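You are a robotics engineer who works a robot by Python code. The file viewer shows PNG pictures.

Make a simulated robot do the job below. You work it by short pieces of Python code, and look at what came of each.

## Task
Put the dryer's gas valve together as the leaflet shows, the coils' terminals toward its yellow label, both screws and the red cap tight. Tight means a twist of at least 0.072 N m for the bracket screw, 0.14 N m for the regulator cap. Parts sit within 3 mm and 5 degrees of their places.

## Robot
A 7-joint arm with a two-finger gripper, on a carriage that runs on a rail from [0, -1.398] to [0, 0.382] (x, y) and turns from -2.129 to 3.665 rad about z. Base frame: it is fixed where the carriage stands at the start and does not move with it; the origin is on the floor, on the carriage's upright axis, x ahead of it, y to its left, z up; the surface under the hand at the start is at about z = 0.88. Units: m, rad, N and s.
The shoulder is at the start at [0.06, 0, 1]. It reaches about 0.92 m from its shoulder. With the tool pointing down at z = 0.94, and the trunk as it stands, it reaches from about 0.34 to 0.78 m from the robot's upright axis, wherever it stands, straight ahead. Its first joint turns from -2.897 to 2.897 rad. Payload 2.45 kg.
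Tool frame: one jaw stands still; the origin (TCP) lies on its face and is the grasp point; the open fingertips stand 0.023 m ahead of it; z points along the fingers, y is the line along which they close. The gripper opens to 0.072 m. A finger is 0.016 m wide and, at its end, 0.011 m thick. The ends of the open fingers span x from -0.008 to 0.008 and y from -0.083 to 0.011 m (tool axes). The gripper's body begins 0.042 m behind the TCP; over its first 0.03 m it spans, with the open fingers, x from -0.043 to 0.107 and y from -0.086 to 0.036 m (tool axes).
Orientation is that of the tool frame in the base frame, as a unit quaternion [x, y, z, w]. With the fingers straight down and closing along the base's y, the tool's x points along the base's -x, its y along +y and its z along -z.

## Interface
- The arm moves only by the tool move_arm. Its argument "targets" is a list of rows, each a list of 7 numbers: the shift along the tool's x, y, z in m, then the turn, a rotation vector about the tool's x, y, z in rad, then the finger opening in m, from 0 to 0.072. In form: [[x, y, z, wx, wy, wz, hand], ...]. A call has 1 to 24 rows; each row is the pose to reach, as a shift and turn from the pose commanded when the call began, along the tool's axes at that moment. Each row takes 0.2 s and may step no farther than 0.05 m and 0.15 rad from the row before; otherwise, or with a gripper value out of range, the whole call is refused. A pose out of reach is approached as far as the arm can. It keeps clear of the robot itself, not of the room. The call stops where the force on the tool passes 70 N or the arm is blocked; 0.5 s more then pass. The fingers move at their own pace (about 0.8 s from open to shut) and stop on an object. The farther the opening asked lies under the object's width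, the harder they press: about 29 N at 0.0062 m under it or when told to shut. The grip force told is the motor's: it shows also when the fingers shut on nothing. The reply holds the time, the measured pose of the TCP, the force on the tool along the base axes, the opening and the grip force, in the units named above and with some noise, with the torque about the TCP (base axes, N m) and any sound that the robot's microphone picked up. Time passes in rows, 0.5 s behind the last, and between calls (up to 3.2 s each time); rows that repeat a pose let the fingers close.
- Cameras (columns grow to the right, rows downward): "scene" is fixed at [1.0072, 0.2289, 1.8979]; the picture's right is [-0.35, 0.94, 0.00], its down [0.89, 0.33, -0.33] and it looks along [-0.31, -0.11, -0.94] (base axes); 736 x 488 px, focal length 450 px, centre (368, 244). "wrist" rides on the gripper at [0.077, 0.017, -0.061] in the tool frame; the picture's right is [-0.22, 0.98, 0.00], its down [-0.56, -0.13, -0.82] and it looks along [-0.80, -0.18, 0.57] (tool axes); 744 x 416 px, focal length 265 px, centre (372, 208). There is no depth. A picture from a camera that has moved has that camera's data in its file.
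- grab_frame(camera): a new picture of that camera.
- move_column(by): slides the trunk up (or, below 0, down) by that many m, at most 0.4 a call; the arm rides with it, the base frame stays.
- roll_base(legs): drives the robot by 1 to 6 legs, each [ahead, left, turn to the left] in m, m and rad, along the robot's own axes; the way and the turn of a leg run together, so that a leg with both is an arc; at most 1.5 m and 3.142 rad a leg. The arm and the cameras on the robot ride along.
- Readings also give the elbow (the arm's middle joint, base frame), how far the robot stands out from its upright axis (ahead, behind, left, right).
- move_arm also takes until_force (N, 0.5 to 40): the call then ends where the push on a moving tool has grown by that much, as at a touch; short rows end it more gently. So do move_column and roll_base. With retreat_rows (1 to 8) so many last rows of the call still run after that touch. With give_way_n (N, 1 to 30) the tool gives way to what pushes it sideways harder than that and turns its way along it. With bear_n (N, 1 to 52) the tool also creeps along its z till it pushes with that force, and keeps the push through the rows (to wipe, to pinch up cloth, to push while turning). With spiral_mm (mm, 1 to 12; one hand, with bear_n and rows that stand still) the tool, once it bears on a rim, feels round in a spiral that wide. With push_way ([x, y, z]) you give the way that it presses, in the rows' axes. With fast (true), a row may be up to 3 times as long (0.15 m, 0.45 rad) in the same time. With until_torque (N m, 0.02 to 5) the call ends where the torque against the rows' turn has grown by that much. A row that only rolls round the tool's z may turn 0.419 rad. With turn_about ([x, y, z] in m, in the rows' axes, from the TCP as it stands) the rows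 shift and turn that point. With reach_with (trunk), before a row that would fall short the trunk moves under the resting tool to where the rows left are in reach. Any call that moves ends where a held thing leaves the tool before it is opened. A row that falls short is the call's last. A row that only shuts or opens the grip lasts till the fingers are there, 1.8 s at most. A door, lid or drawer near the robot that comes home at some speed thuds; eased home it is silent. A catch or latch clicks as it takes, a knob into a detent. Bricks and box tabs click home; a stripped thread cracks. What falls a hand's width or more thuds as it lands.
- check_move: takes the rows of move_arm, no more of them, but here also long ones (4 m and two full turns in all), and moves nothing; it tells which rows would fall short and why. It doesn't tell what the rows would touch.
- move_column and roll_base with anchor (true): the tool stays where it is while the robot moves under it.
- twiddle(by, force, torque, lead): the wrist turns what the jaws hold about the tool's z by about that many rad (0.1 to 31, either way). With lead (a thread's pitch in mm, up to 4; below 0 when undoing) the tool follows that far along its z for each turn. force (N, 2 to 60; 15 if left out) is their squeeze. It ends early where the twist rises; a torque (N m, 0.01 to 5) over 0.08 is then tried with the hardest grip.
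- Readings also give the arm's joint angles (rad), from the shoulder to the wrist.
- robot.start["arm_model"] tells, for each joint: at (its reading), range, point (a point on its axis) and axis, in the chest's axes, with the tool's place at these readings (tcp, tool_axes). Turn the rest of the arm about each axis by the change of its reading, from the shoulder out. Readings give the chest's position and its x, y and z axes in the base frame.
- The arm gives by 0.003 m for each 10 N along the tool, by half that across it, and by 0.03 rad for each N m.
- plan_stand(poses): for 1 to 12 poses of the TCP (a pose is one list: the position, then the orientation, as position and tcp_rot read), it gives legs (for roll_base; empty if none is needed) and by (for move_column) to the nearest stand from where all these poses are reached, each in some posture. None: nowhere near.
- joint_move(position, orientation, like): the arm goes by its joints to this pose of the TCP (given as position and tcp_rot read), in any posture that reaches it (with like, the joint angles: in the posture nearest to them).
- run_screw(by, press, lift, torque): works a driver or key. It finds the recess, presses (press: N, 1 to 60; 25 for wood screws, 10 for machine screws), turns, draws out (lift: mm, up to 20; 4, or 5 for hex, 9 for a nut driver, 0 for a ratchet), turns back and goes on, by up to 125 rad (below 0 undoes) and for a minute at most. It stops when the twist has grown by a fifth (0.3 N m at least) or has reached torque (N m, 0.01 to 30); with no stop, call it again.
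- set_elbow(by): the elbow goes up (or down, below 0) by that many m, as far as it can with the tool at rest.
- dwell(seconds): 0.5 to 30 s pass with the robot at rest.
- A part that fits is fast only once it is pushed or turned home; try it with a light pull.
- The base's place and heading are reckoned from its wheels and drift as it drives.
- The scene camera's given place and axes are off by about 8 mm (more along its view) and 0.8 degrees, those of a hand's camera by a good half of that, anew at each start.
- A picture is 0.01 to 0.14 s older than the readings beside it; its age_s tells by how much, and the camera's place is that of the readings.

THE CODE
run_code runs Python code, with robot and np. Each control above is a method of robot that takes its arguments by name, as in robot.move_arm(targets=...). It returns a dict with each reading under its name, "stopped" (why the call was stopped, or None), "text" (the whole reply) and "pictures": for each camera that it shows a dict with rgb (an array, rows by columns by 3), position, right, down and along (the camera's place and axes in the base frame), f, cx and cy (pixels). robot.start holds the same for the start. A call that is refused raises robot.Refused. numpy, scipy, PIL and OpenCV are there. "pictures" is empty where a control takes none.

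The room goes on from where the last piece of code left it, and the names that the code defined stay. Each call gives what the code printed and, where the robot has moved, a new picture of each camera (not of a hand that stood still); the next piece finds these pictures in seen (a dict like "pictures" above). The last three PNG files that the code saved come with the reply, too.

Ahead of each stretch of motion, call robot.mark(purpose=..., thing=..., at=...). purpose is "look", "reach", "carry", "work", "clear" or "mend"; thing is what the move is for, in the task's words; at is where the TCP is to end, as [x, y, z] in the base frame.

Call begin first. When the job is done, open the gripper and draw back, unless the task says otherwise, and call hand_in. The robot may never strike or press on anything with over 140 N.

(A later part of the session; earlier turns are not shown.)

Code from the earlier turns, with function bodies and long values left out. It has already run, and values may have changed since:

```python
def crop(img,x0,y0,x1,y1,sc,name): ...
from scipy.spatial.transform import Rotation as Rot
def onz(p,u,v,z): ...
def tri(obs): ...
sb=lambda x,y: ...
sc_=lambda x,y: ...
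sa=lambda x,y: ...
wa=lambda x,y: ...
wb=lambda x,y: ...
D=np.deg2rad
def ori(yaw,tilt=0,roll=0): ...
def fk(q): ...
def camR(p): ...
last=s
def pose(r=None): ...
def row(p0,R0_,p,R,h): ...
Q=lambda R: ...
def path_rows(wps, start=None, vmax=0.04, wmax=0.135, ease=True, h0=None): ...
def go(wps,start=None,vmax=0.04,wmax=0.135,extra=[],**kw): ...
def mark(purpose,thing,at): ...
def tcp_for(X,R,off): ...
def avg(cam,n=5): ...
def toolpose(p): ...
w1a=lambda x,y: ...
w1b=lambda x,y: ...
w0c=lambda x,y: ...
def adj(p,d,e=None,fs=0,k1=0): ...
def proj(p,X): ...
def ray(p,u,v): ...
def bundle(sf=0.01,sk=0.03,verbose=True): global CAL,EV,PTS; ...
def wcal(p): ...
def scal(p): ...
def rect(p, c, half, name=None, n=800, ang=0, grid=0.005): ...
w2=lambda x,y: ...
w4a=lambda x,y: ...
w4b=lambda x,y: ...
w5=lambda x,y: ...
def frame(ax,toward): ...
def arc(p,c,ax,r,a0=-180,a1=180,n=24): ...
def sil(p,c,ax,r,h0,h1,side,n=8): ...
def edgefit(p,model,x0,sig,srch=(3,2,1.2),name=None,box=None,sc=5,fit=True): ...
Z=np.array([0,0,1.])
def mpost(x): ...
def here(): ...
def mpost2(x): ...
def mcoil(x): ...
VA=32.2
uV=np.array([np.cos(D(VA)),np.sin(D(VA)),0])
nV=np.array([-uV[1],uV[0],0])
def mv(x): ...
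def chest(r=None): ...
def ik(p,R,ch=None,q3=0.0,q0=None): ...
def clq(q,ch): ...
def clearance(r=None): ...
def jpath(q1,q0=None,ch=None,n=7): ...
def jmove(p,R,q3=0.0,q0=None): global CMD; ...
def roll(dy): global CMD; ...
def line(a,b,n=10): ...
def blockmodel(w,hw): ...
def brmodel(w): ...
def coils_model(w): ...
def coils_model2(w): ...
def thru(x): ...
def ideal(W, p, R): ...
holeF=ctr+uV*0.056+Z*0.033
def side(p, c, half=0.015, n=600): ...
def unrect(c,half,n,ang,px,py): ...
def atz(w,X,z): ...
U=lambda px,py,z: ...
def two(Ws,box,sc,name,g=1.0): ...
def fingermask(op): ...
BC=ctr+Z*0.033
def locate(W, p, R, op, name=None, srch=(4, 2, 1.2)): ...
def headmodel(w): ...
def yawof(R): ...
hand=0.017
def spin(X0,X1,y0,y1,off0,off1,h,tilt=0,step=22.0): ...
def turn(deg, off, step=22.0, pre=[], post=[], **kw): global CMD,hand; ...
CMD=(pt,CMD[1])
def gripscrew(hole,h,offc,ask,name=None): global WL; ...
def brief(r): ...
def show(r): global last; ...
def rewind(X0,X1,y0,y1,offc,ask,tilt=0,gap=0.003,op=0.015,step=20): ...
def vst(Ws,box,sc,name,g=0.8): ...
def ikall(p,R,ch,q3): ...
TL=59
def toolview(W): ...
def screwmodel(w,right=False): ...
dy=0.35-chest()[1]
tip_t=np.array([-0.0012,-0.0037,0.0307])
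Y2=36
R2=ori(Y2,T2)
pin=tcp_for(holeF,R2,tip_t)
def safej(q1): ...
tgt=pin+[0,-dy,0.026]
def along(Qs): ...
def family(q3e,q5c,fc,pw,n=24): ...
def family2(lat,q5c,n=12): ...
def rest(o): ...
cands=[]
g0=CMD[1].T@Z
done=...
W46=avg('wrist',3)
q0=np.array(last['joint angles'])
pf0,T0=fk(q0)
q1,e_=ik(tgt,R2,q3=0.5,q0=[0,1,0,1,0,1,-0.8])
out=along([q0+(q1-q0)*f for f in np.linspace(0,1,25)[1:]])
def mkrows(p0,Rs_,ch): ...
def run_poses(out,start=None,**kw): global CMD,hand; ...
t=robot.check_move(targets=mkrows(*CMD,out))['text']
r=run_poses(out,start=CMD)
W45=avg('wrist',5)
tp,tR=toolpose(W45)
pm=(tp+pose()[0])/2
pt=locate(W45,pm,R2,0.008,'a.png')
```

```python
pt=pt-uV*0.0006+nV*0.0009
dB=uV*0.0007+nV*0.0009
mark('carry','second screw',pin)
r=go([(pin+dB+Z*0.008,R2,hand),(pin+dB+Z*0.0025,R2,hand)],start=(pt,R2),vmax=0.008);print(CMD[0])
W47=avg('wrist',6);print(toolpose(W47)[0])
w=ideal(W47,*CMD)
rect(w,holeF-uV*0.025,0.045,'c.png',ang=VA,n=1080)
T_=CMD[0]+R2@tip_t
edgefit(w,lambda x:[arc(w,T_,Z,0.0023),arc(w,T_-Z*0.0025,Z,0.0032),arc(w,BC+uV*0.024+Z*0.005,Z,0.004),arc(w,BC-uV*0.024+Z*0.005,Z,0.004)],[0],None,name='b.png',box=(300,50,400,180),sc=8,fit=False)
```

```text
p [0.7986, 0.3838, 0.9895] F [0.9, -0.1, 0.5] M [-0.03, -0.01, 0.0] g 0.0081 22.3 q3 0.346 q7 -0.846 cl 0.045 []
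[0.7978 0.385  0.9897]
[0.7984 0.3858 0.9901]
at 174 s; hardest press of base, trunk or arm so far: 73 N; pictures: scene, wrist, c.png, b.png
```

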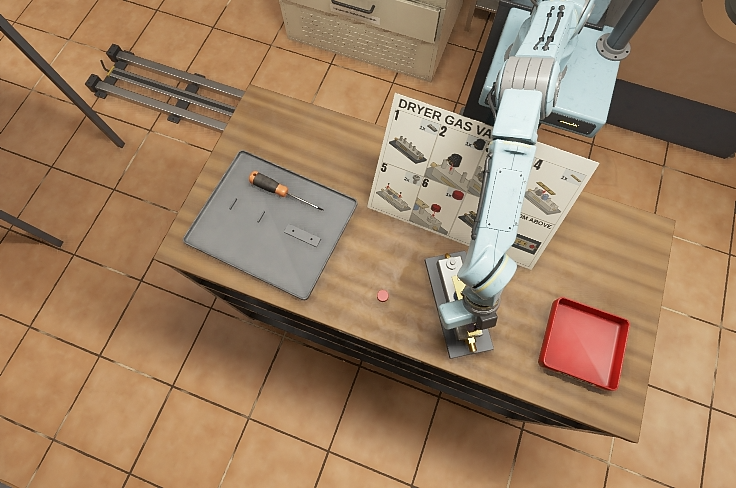

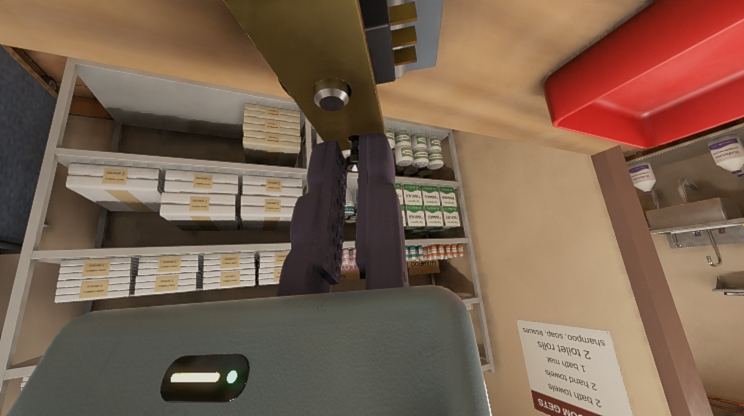

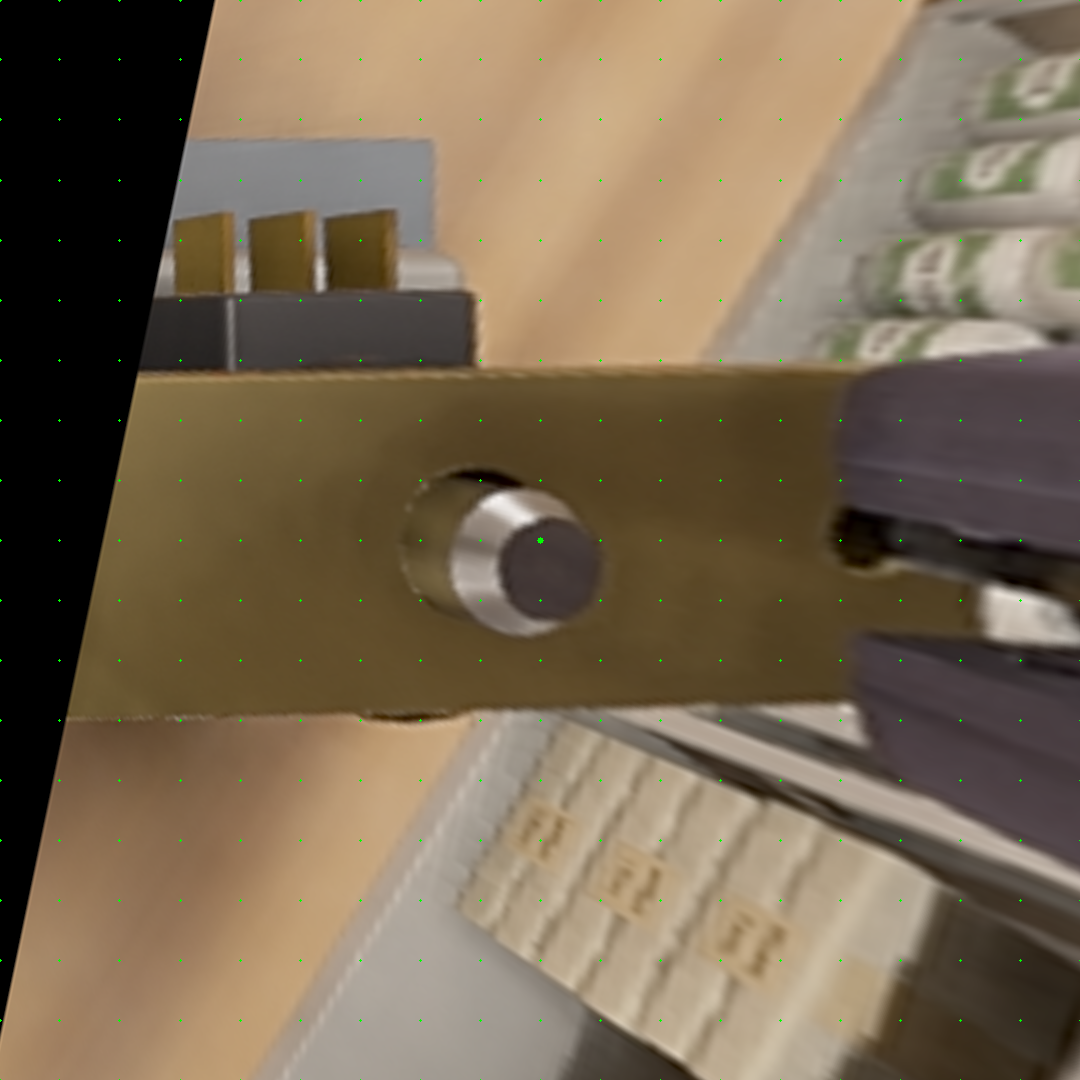

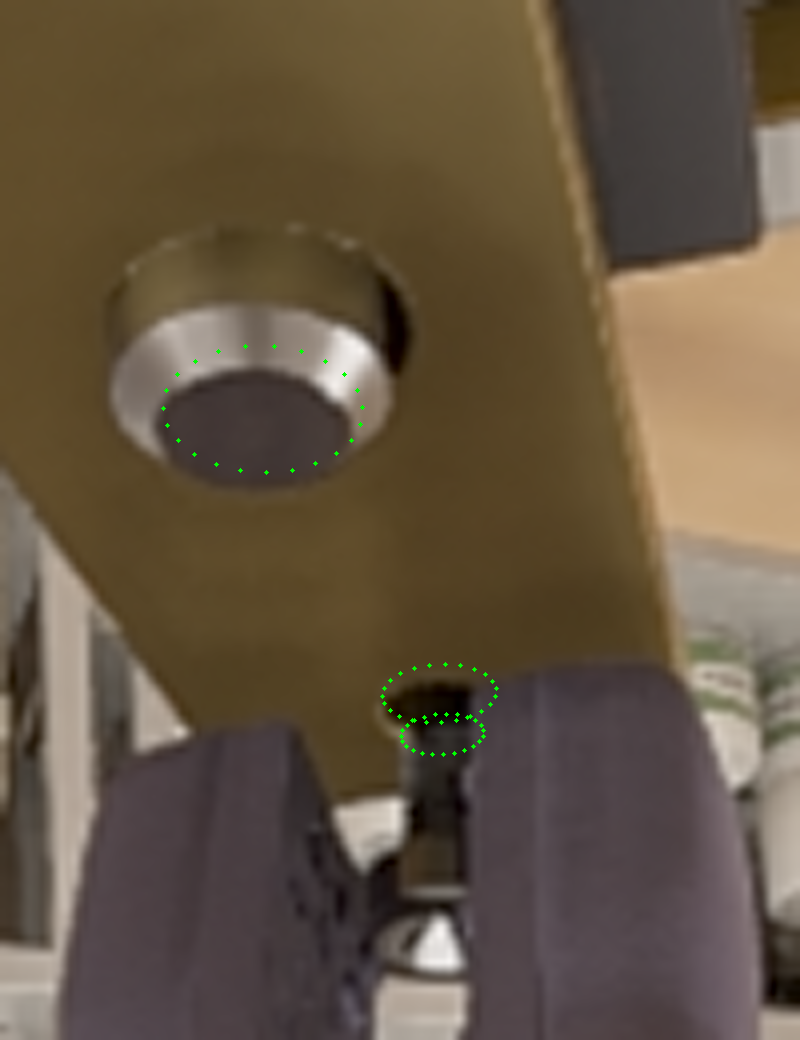

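```python
dB=dB-nV*0.0002
mark('carry','second screw',pin-Z*0.003)
r=run_poses([(pin+dB+Z*h,R2,hand) for h in (0.0018,0.001,0.0003,-0.0004,-0.0012)],start=CMD,until_force=2);print(CMD[0])
W48=avg('wrist',6);print(toolpose(W48)[0])
two([W47,W48],(330,120,380,185),15,'a.png',0.55)
```

```text
p [0.7991, 0.3852, 0.986] F [0.4, 0.5, -0.2] M [0.01, 0.0, 0.0] g 0.0081 22.1 q3 0.346 q7 -0.845 cl 0.043 []
[0.7979 0.3848 0.986 ]
[0.7979 0.387  0.9869]
at 176 s; hardest press of base, trunk or arm so far: 73 N; pictures: scene, wrist, a.png
```

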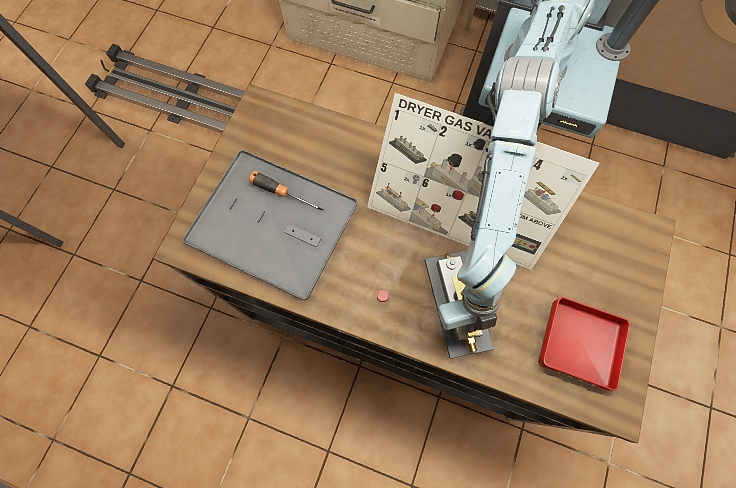

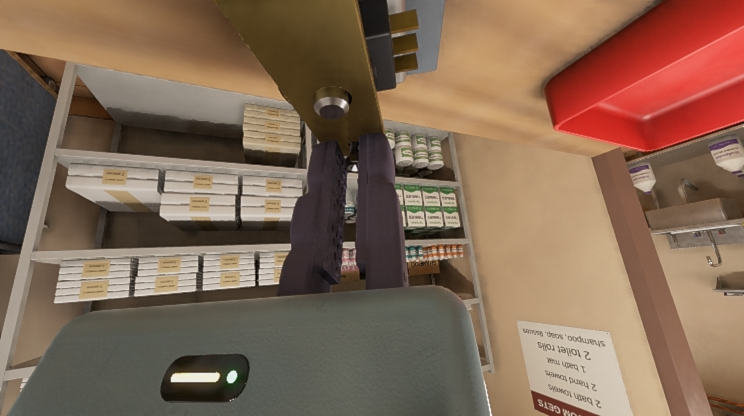

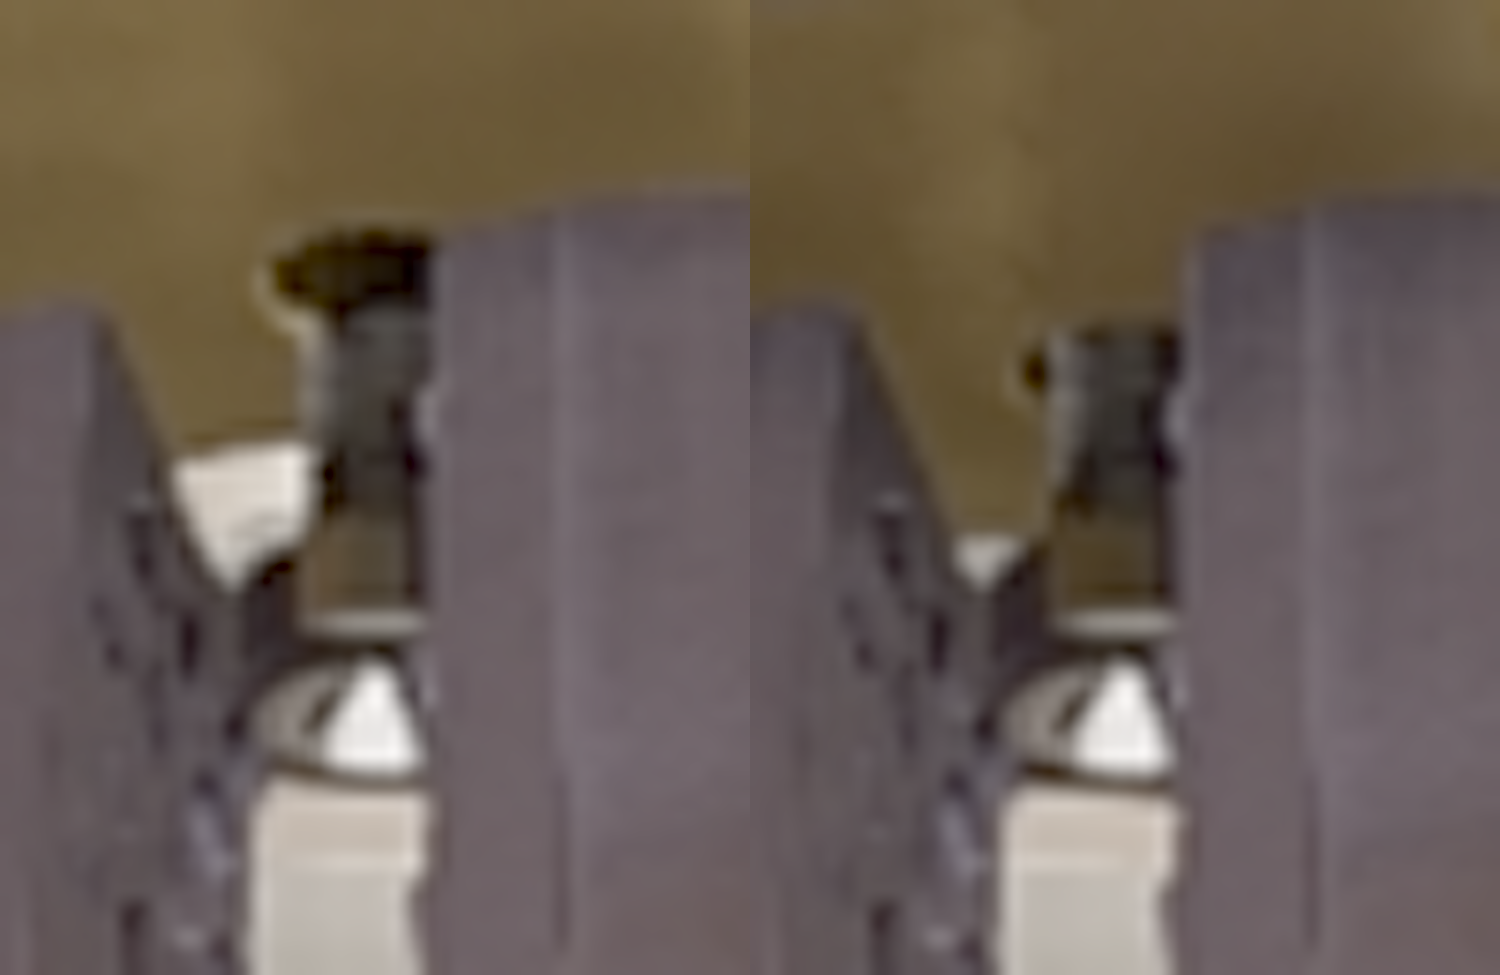

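```python
R3=ori(Y2,19);dS=-nV*0.0002
out=[(tcp_for(holeF+dS+(dB-dS)*g+Z*h,R_,tip_t),R_,hand) for g,h,R_ in ((0.6,-0.0016,ori(Y2,20)),(0,-0.002,R3),(0,-0.0026,R3),(0,-0.0033,R3),(0,-0.004,R3),(0,-0.0047,R3),(0,-0.0054,R3),(0,-0.006,R3))]
mark('carry','second screw',out[-3][0])
r=run_poses(out,start=CMD,until_force=3);print([o[0][2].round(4) for o in out])
W49=avg('wrist',6);print(toolpose(W49)[0])
two([W48,W49],(300,75,390,185),8,'a.png',0.55)
```

```text
p [0.7995, 0.3844, 0.9845] F [-0.6, 0.4, 0.9] M [-0.01, 0.0, 0.01] g 0.0081 21.6 q3 0.325 q7 -0.855 cl 0.038 ["stopped in row 8: the force on the tool changed by as much as was asked; the commanded pose now lies on the row's line, as far along as the tool got"]
STOPPED
[np.float64(0.9858), np.float64(0.9856), np.float64(0.985), np.float64(0.9843), np.float64(0.9836), np.float64(0.9829), np.float64(0.9822), np.float64(0.9816)]
[0.8006 0.3854 0.9849]
at 178 s; hardest press of base, trunk or arm so far: 73 N; pictures: scene, wrist, a.png
```

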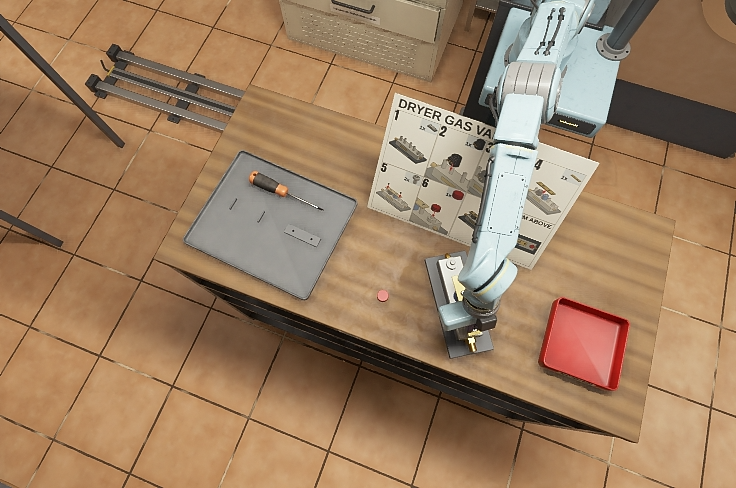

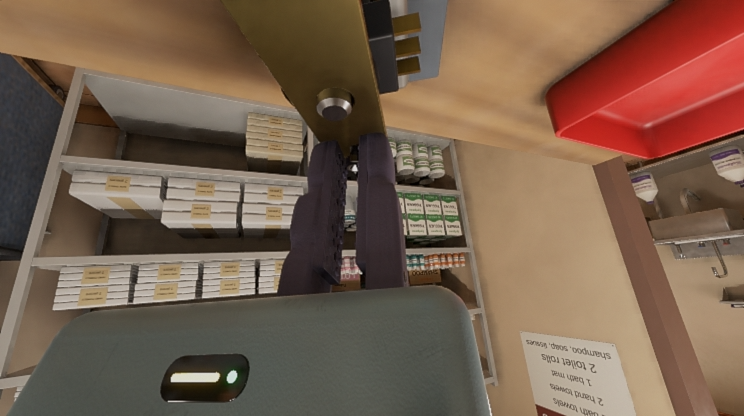

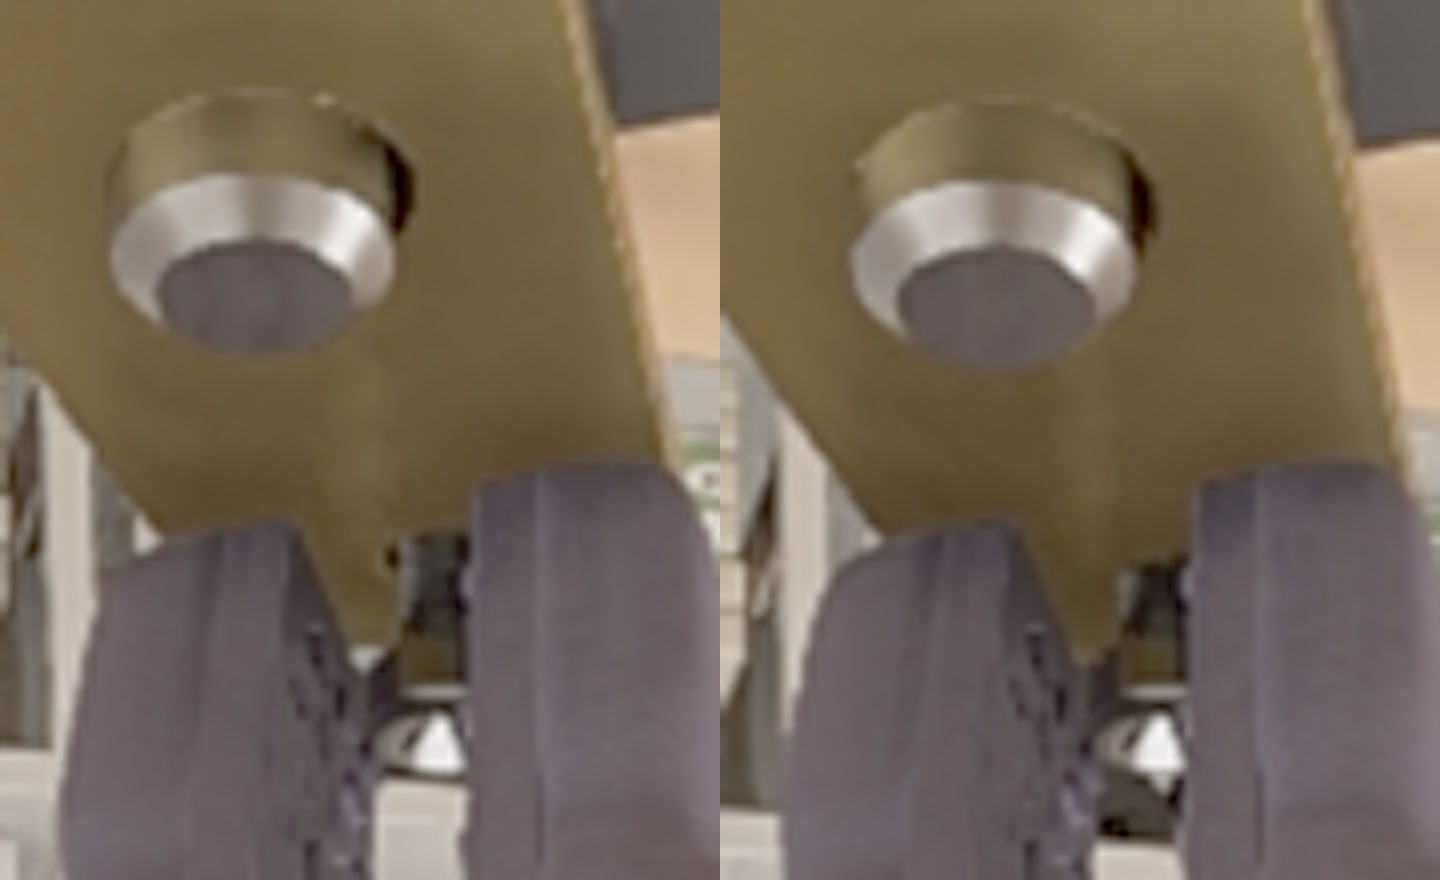

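```python
pc=tcp_for(holeF-Z*0.003,R3,tip_t);w=ideal(W49,pc,R3)
def postm(x):
    c=x[:3];return [arc(w,c,Z,0.0039,n=20),arc(w,c-Z*0.0016,Z,0.0055,-130,130,20)]
x=edgefit(w,postm,onz(w,334.6,113.5,0.964),[.002,.002,.002],srch=(2,1),name='a.png');d=x[:3]+uV*0.032-holeF;print('free z',d@uV,d@nV,d[2])
x=edgefit(w,postm,onz(w,334.6,113.5,0.964),[.002,.002,.00001],srch=(2,1));d=x[:3]+uV*0.032-holeF;print('fixed z',d@uV,d@nV,d[2])
rect(w,holeF-uV*0.025,0.045,'c.png',ang=VA,n=1080)
print(pc)
```

```text
fit [0.7815 0.3699 0.965 ] rms px 0.24 used 1.0
free z -0.0014934876328856026 -0.0002885466579563908 0.006034618268565439
fit [0.7828 0.3702 0.964 ] rms px 0.31 used 0.98
fixed z -0.00021482500774963923 -0.0006331463328051334 0.0050012190405200885
[0.7985 0.3844 0.9846]
at 178 s; hardest press of base, trunk or arm so far: 73 N; pictures: a.png, c.png
```

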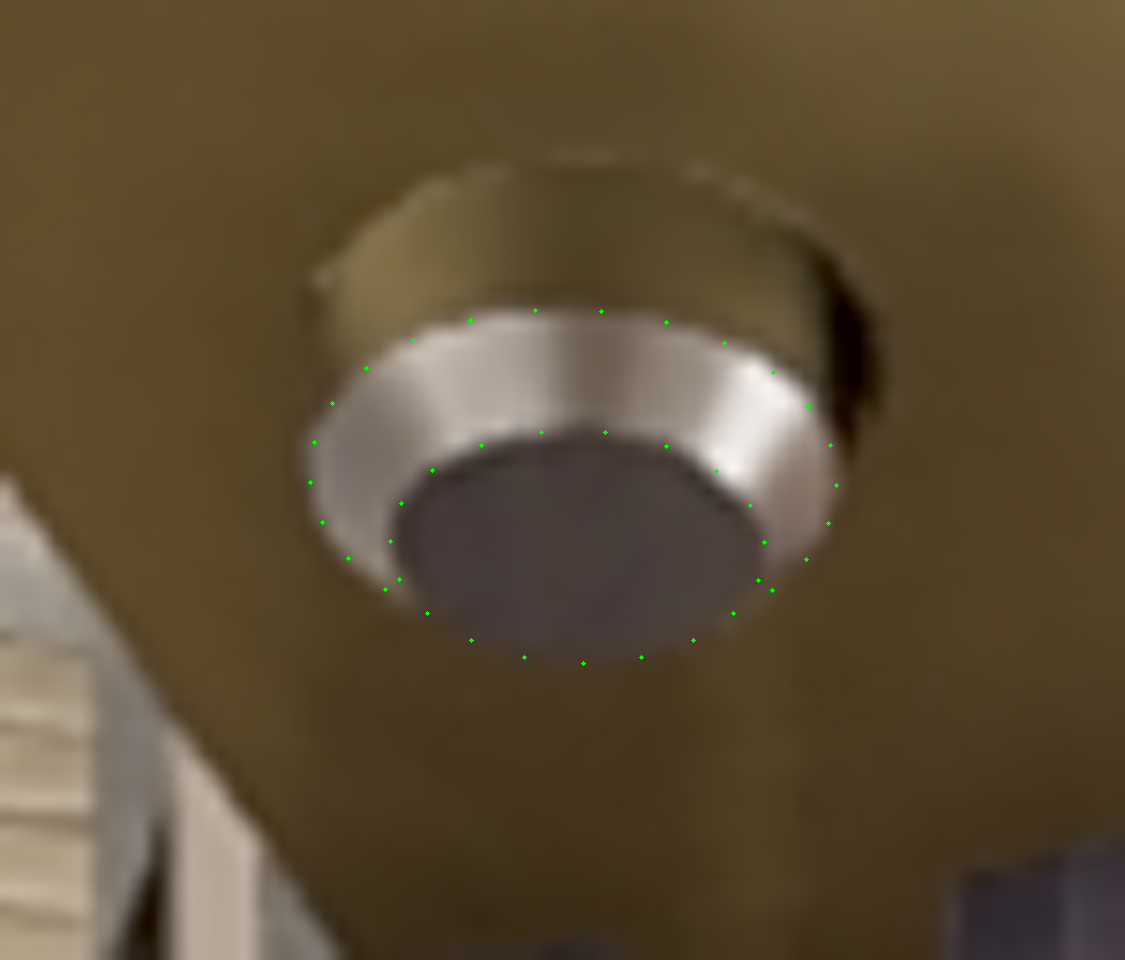

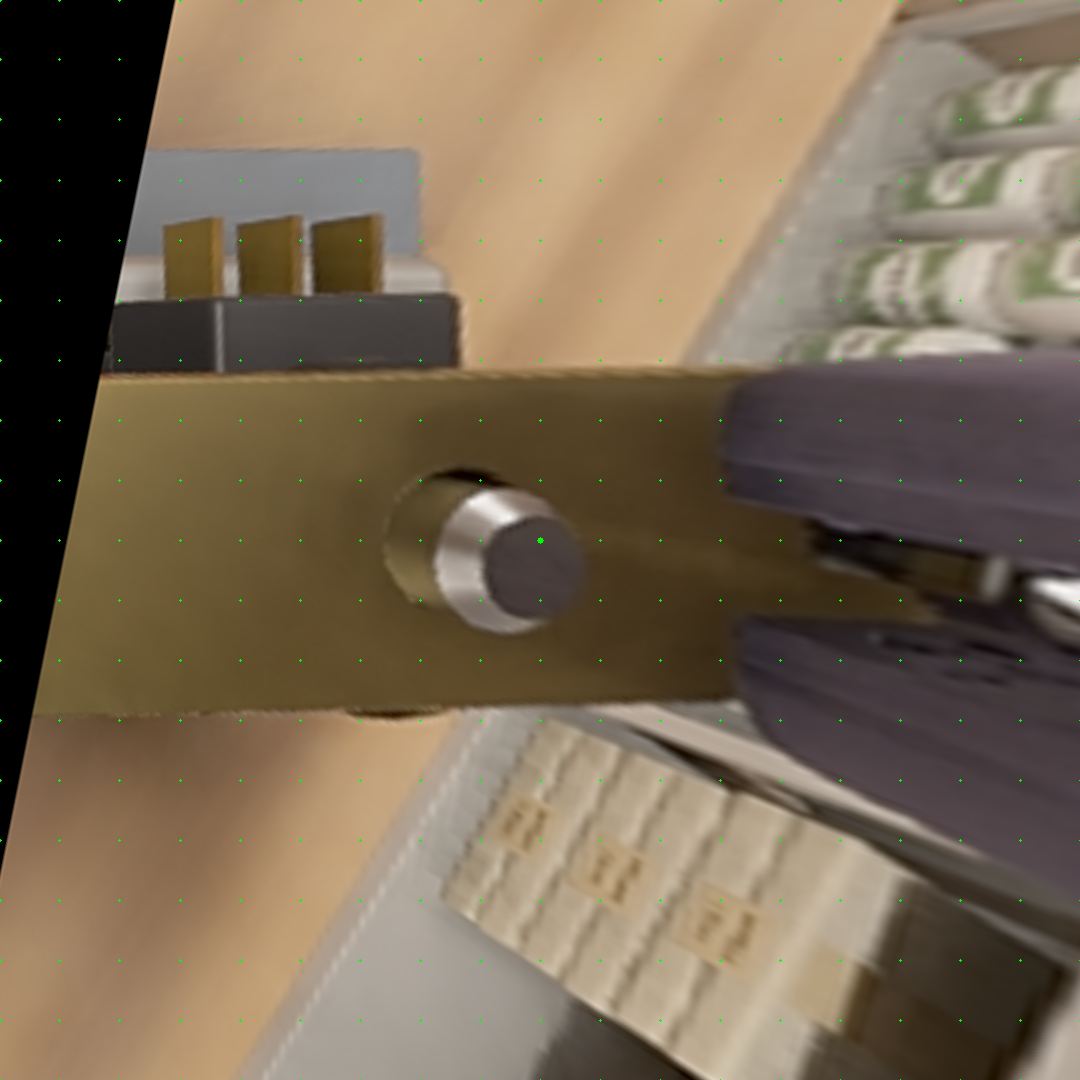

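```python
dd=-uV*0.0009-nV*0.00055
out=[(pc+dd+Z*h,R3,hand) for h in (0.0002,0.0,-0.0006,-0.0012,-0.0018,-0.0024,-0.003,-0.0036)]
mark('carry','second screw',out[3][0])
r=run_poses(out,start=(pc,R3),until_force=3)
W50=avg('wrist',6);print(toolpose(W50)[0])
two([W49,W50],(300,75,390,185),8,'a.png',0.55)
```

```text
p [0.7994, 0.3842, 0.9845] F [-1.0, 2.9, -0.4] M [0.02, -0.01, 0.01] g 0.0081 22.4 q3 0.326 q7 -0.859 cl 0.038 ["stopped in row 5: the force on the tool changed by as much as was asked; the commanded pose now lies on the row's line, as far along as the tool got"]
STOPPED
[0.8004 0.3852 0.9849]
at 179 s; hardest press of base, trunk or arm so far: 73 N; pictures: scene, wrist, a.png
```

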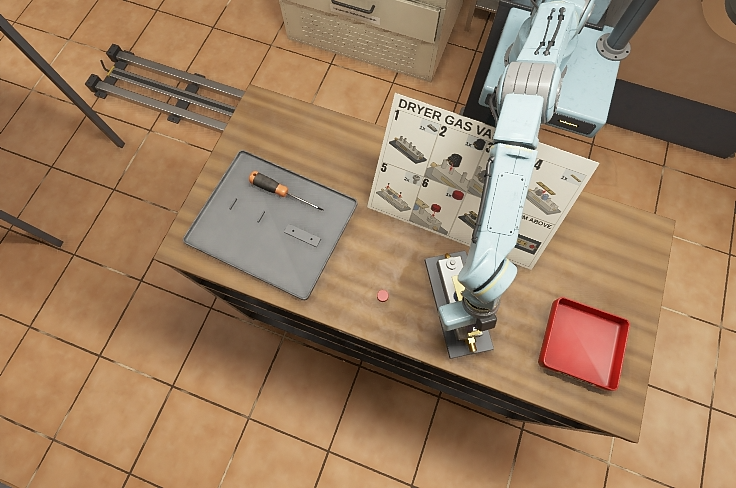

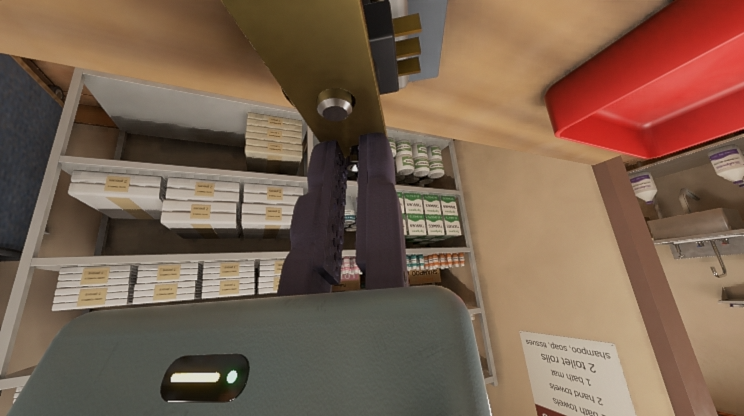

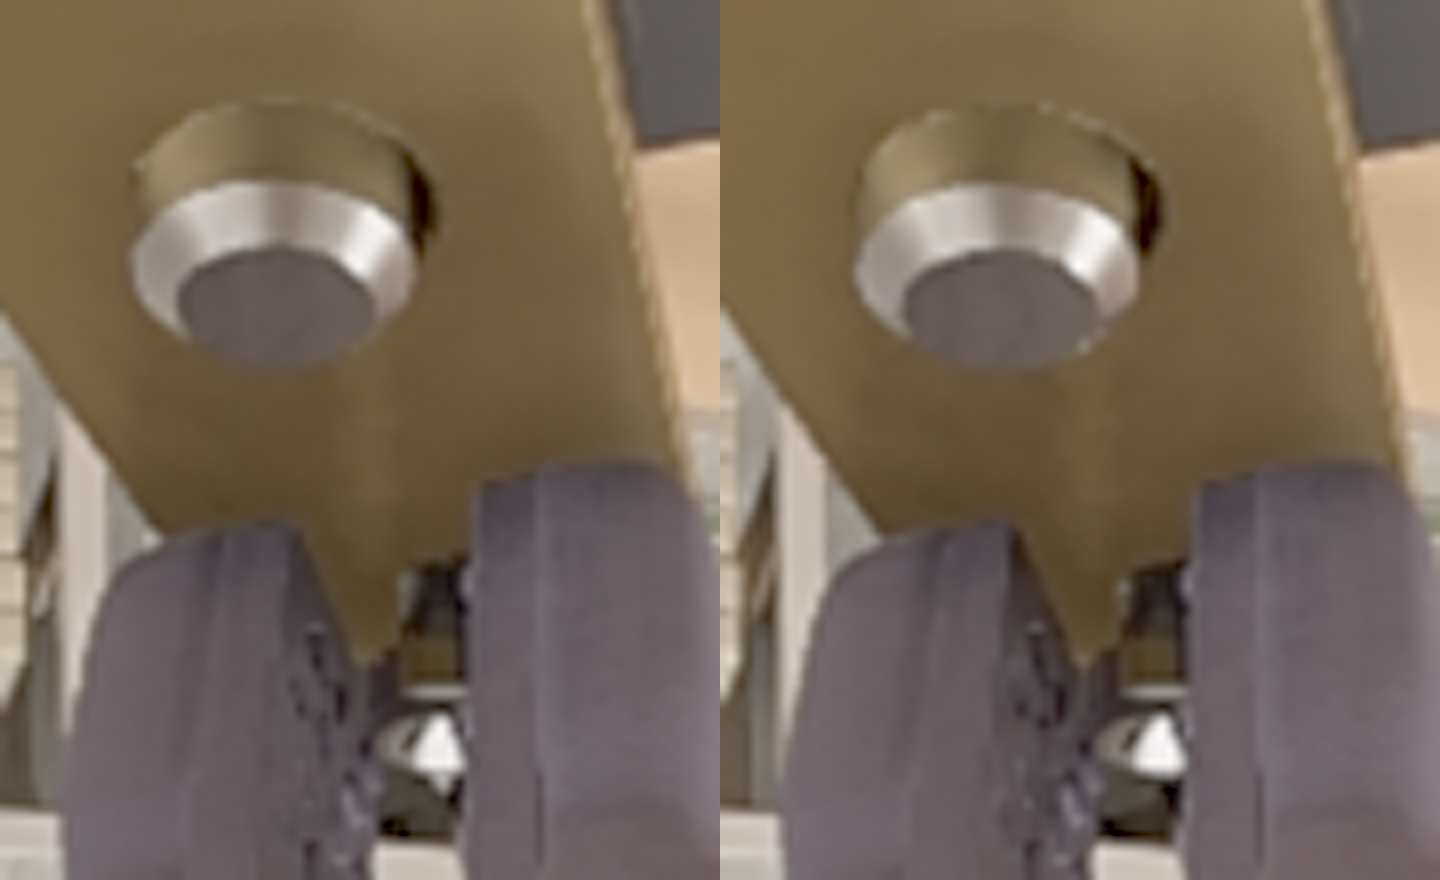

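```python
cur=pc+dd
Xt=holeF-Z*0.0040-uV*0.0006-nV*0.0001
out=[]
for yw in np.linspace(36,-22,10):
    R_=ori(yw,19.5);out.append((tcp_for(Xt,R_,tip_t),R_,hand))
mark('work','second screw',out[-1][0])
r=run_poses(out,start=(cur,R3),until_force=12);print(CMD[0],last['elbow'])
W51=avg('wrist',6);print(toolpose(W51)[0])
two([W50,W51],(300,75,390,185),8,'a.png',0.55)
rect(ideal(W51,CMD[0]+Z*0.001,CMD[1]),holeF-uV*0.025,0.045,'c.png',ang=VA,n=1080)
```

```text
p [0.8015, 0.394, 0.9843] F [1.5, 1.8, 2.0] M [0.0, 0.01, 0.02] g 0.0081 22.3 q3 -0.145 q7 0.267 cl 0.045 []
[0.8001 0.3952 0.9835] [0.4316, 0.4012, 1.254]
[0.8023 0.3955 0.9864]
at 182 s; hardest press of base, trunk or arm so far: 73 N; pictures: scene, wrist, a.png, c.png
```

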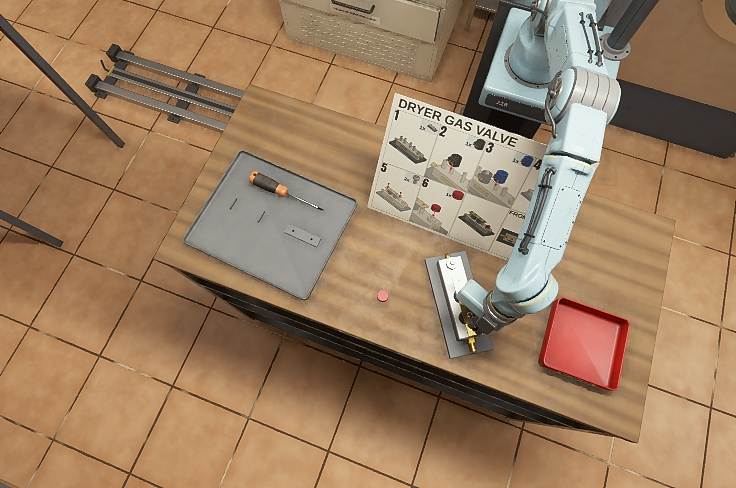

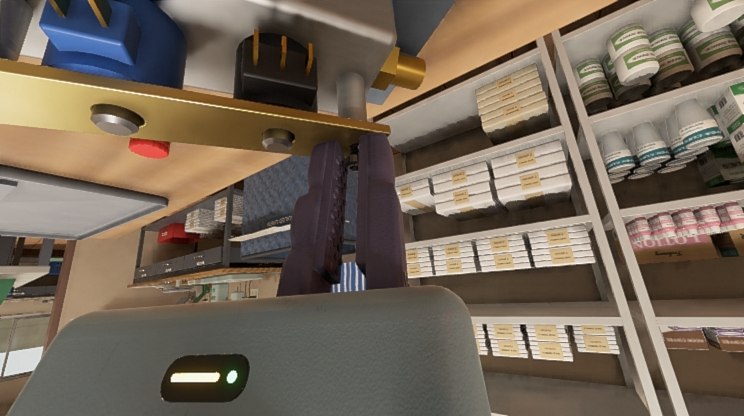

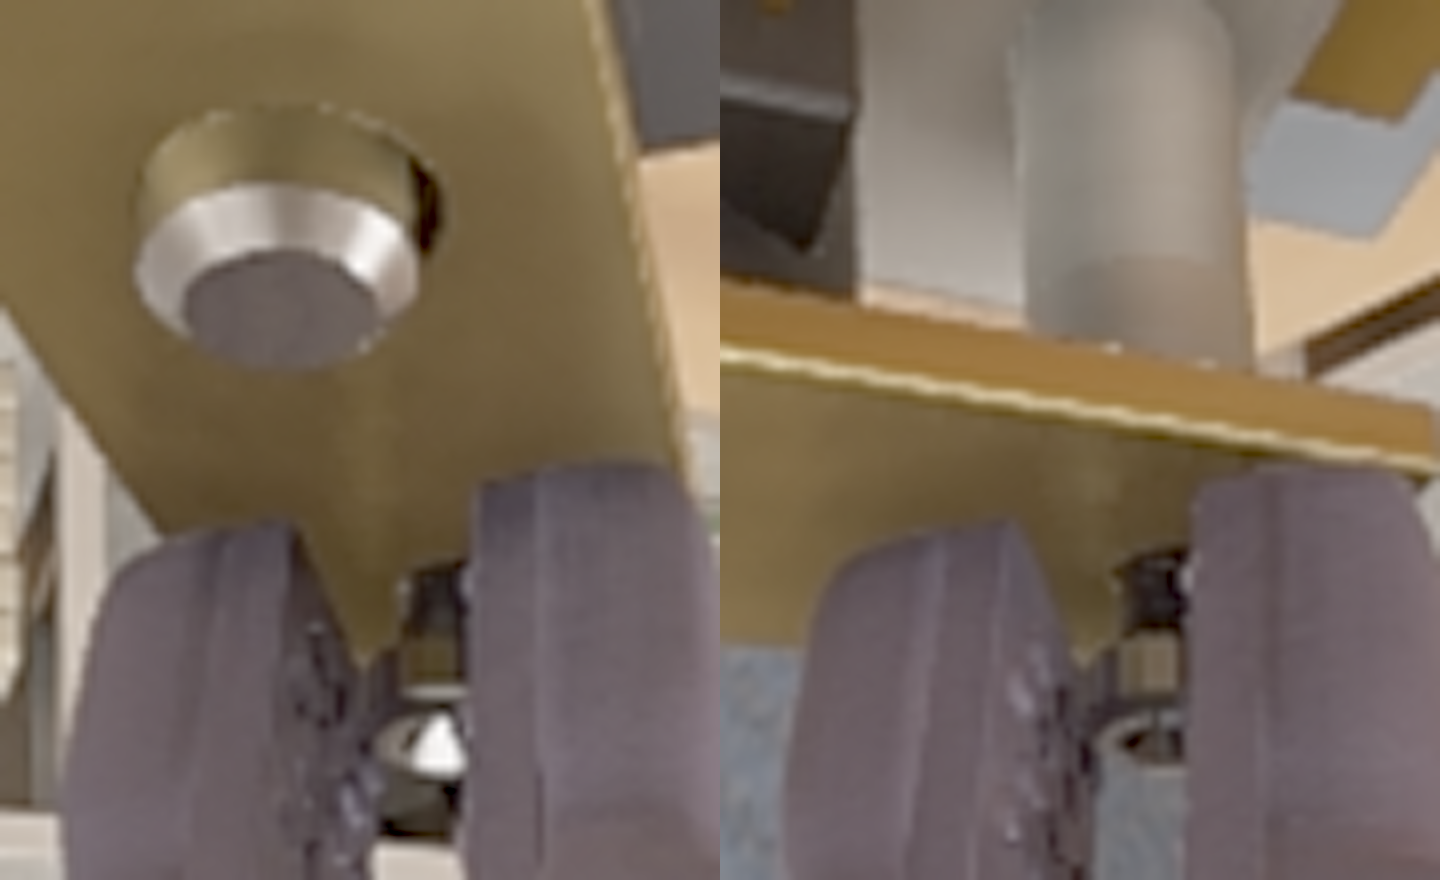

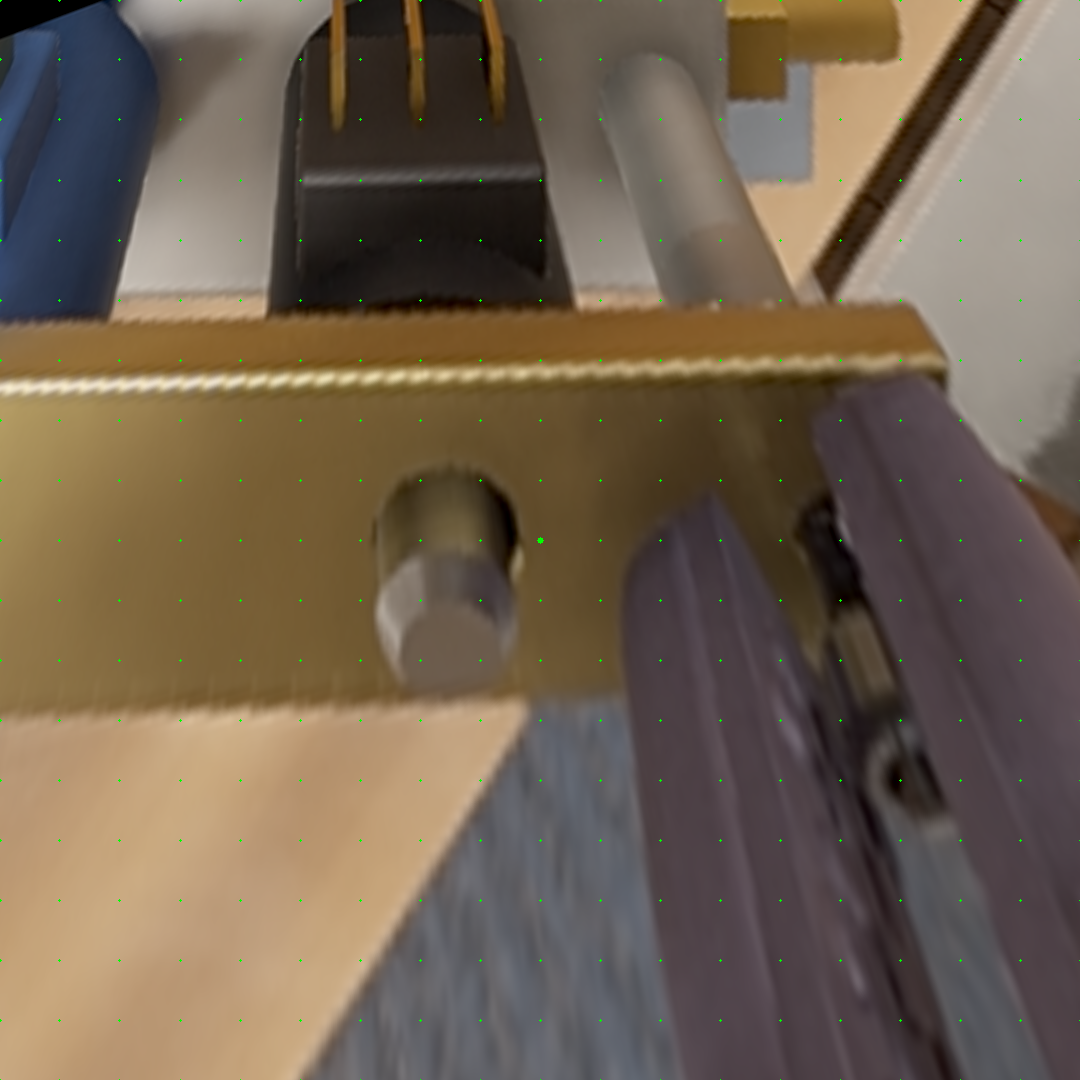

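```python
p0,R_=CMD;p1=p0+uV*0.0004+Z*0.0024
mark('work','second screw',p1)
r=run_poses([(p0+uV*0.0004+Z*0.0012,R_,hand),(p1,R_,hand),(p1,R_,hand),(p1,R_,hand)],start=CMD)
W52=avg('wrist',6);print(toolpose(W52)[0])
two([W51,W52],(320,105,390,185),10,'a.png',0.55)
crop(W46['rgb'],60,120,130,265,7,'b.png')
```

```text
p [0.8014, 0.394, 0.9867] F [-0.1, -0.4, -0.7] M [0.03, -0.01, 0.02] g 0.0081 22.2 q3 -0.143 q7 0.262 cl 0.045 ['mean force: [0.0, -0.28, -0.35]']
[0.8024 0.3956 0.9876]
at 182 s; hardest press of base, trunk or arm so far: 73 N; pictures: scene, wrist, a.png, b.png
```

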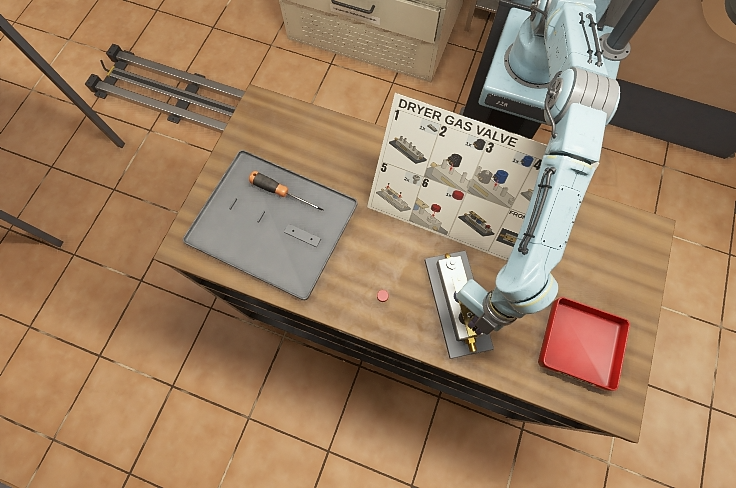

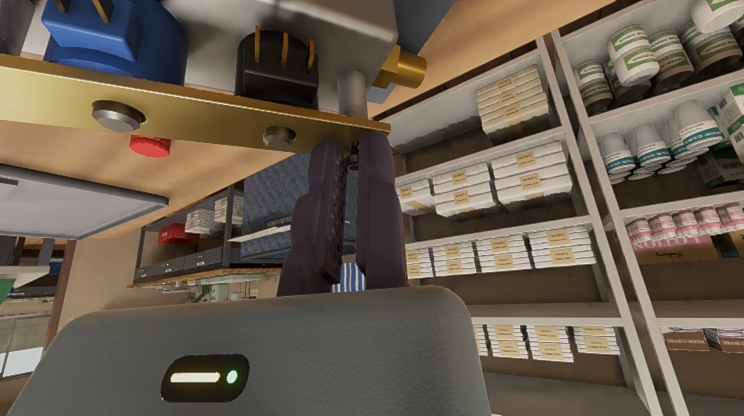

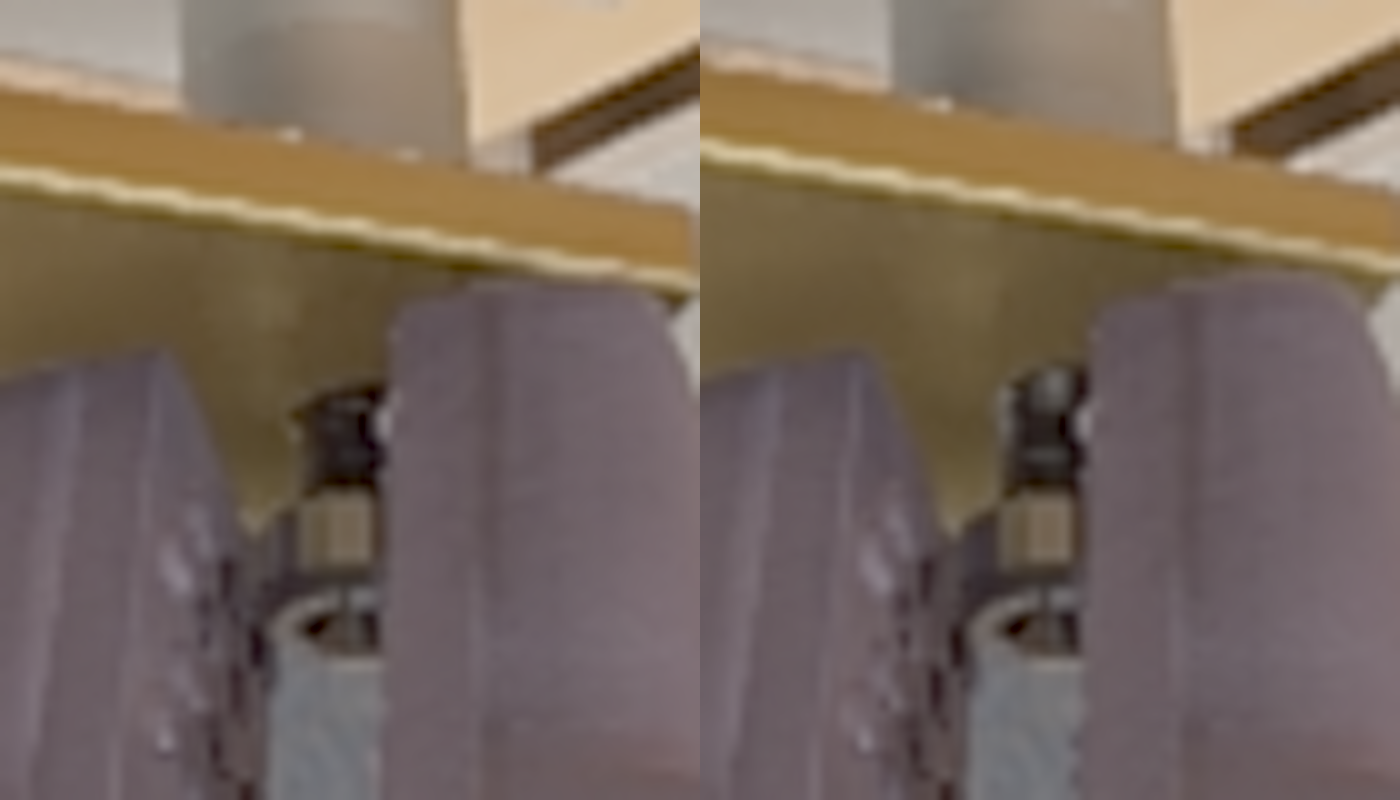

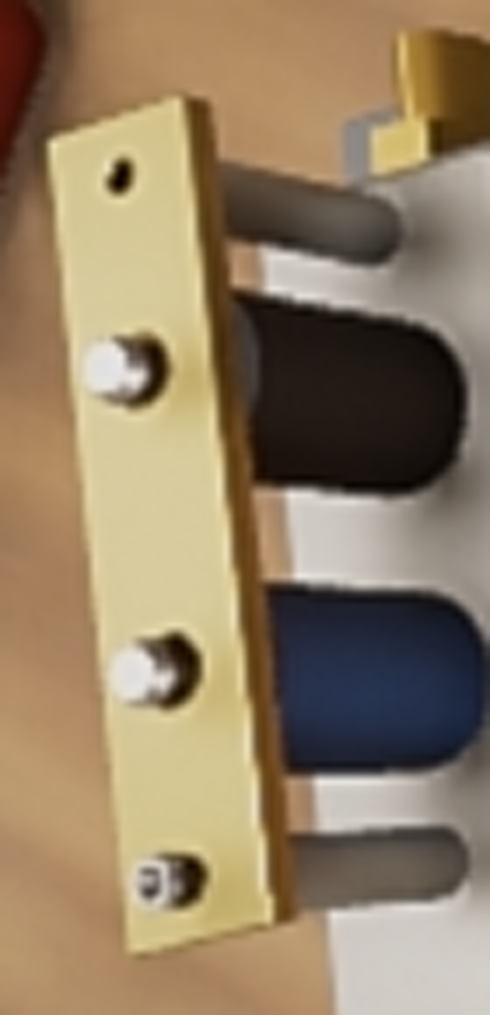

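```python
W52=avg('wrist',12);pc=CMD[0];Rc=CMD[1];w=ideal(W52,pc,Rc)
def valvem(w,piv):
    def m(x):
        Rm=Rot.from_rotvec(x[3:6]).as_matrix();L=[]
        for s_ in (1,-1):
            c=BC+s_*uV*0.024+Z*0.005;L+=[arc(w,c,Z,0.0039,n=16),arc(w,c-Z*0.0016,Z,0.0055,-110,110,14)]
        c=holeF-Z*0.033;L+=[sil(w,c,Z,x[6],0.001,0.019,1,10),sil(w,c,Z,x[6],0.010,0.020,-1,8),arc(w,c,Z,x[6],-70,70,8),arc(w,c-uV*0.032,Z,0.016,20,85,8),sil(w,c-uV*0.032,Z,0.016,0.002,0.02,1),sil(w,c-uV*0.032,Z,0.016,0.002,0.02,-1),sil(w,c-uV*0.08,Z,0.016,0.002,0.02,-1)]
        return [(l-piv)@Rm.T+piv+x[:3] for l in L]
    return m
x=edgefit(w,valvem(w,holeF),[-0.001,0,0,0,0,0.004,0.0065],[.001,.001,.001,.003,.003,.005,.0003],srch=(4,2,1.2),name='a.png');print('standoff rel nominal',x[:3]@uV,x[:3]@nV,x[2])
Rm=Rot.from_rotvec(x[3:6]).as_matrix();xv=x.copy()
def brm(y):
    M=Rot.from_euler('z',y[2]).as_matrix();u=M@uV;n_=M@nV;f=holeF+uV*y[0]+nV*y[1]+Z*y[3]
    L=[line(f+n_*0.014-u*0.09-Z*0.003,f+n_*0.014+u*0.008-Z*0.003,30),line(f-n_*0.014-u*0.09,f-n_*0.014-u*0.022,24),arc(w,f-u*0.032,Z,y[4],-80,80,12),arc(w,f-u*0.08,Z,y[4],-80,80,12),line(f+n_*0.014+u*0.01-Z*0.0025,f+n_*0.014+u*0.01-Z*0.0005,4)]
    return [(l-holeF)@Rm.T+holeF+xv[:3] for l in L]
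y=edgefit(w,brm,[0.0005,0.001,0.012,0,0.0062],[.001,.001,.01,.0003,.0003],name='b.png')
wt=toolview(W52)
def sm(x): return screwmodel(wt)(x)[2:]+[sil(wt,x[:3],-np.array([np.sin(x[3]),x[4],np.cos(x[3])]),0.0024,-0.005,-0.0015,1,6)]
xs=edgefit(wt,sm,[-0.004,-0.004,0.023,D(26),0.03],[.0003,.0003,.0004,.1,.05],srch=(1.5,1),name='c.png');print(np.rad2deg(xs[3:]))
a_=np.array([np.sin(xs[3]+D(1.5)),xs[4],np.cos(xs[3]+D(1.5))]);tipn=xs[:3]+a_*0.0083;d=pc+Rc@tipn-holeF-xv[:3];print(tipn,'tip rel standoff',d@uV,d@nV,d[2])
```

```text
fit [-0.0009  0.0004  0.0005  0.0058  0.0089  0.0041  0.0065] rms px 0.3 used 0.82
standoff rel nominal -0.0005483613654307978 0.0008485334304770907 0.0005384550236094661
fit [0.0006 0.0026 0.0083 0.0011 0.0055] rms px 0.36 used 0.9
fit [-0.004  -0.0039  0.023   0.4099  0.0551] rms px 0.31 used 0.91
[23.4854  3.1588]
[-0.0005 -0.0034  0.0305] tip rel standoff 0.0001440234887531586 -0.00018213840371970815 -0.002171335191893467
at 182 s; hardest press of base, trunk or arm so far: 73 N; pictures: a.png, b.png, c.png
```

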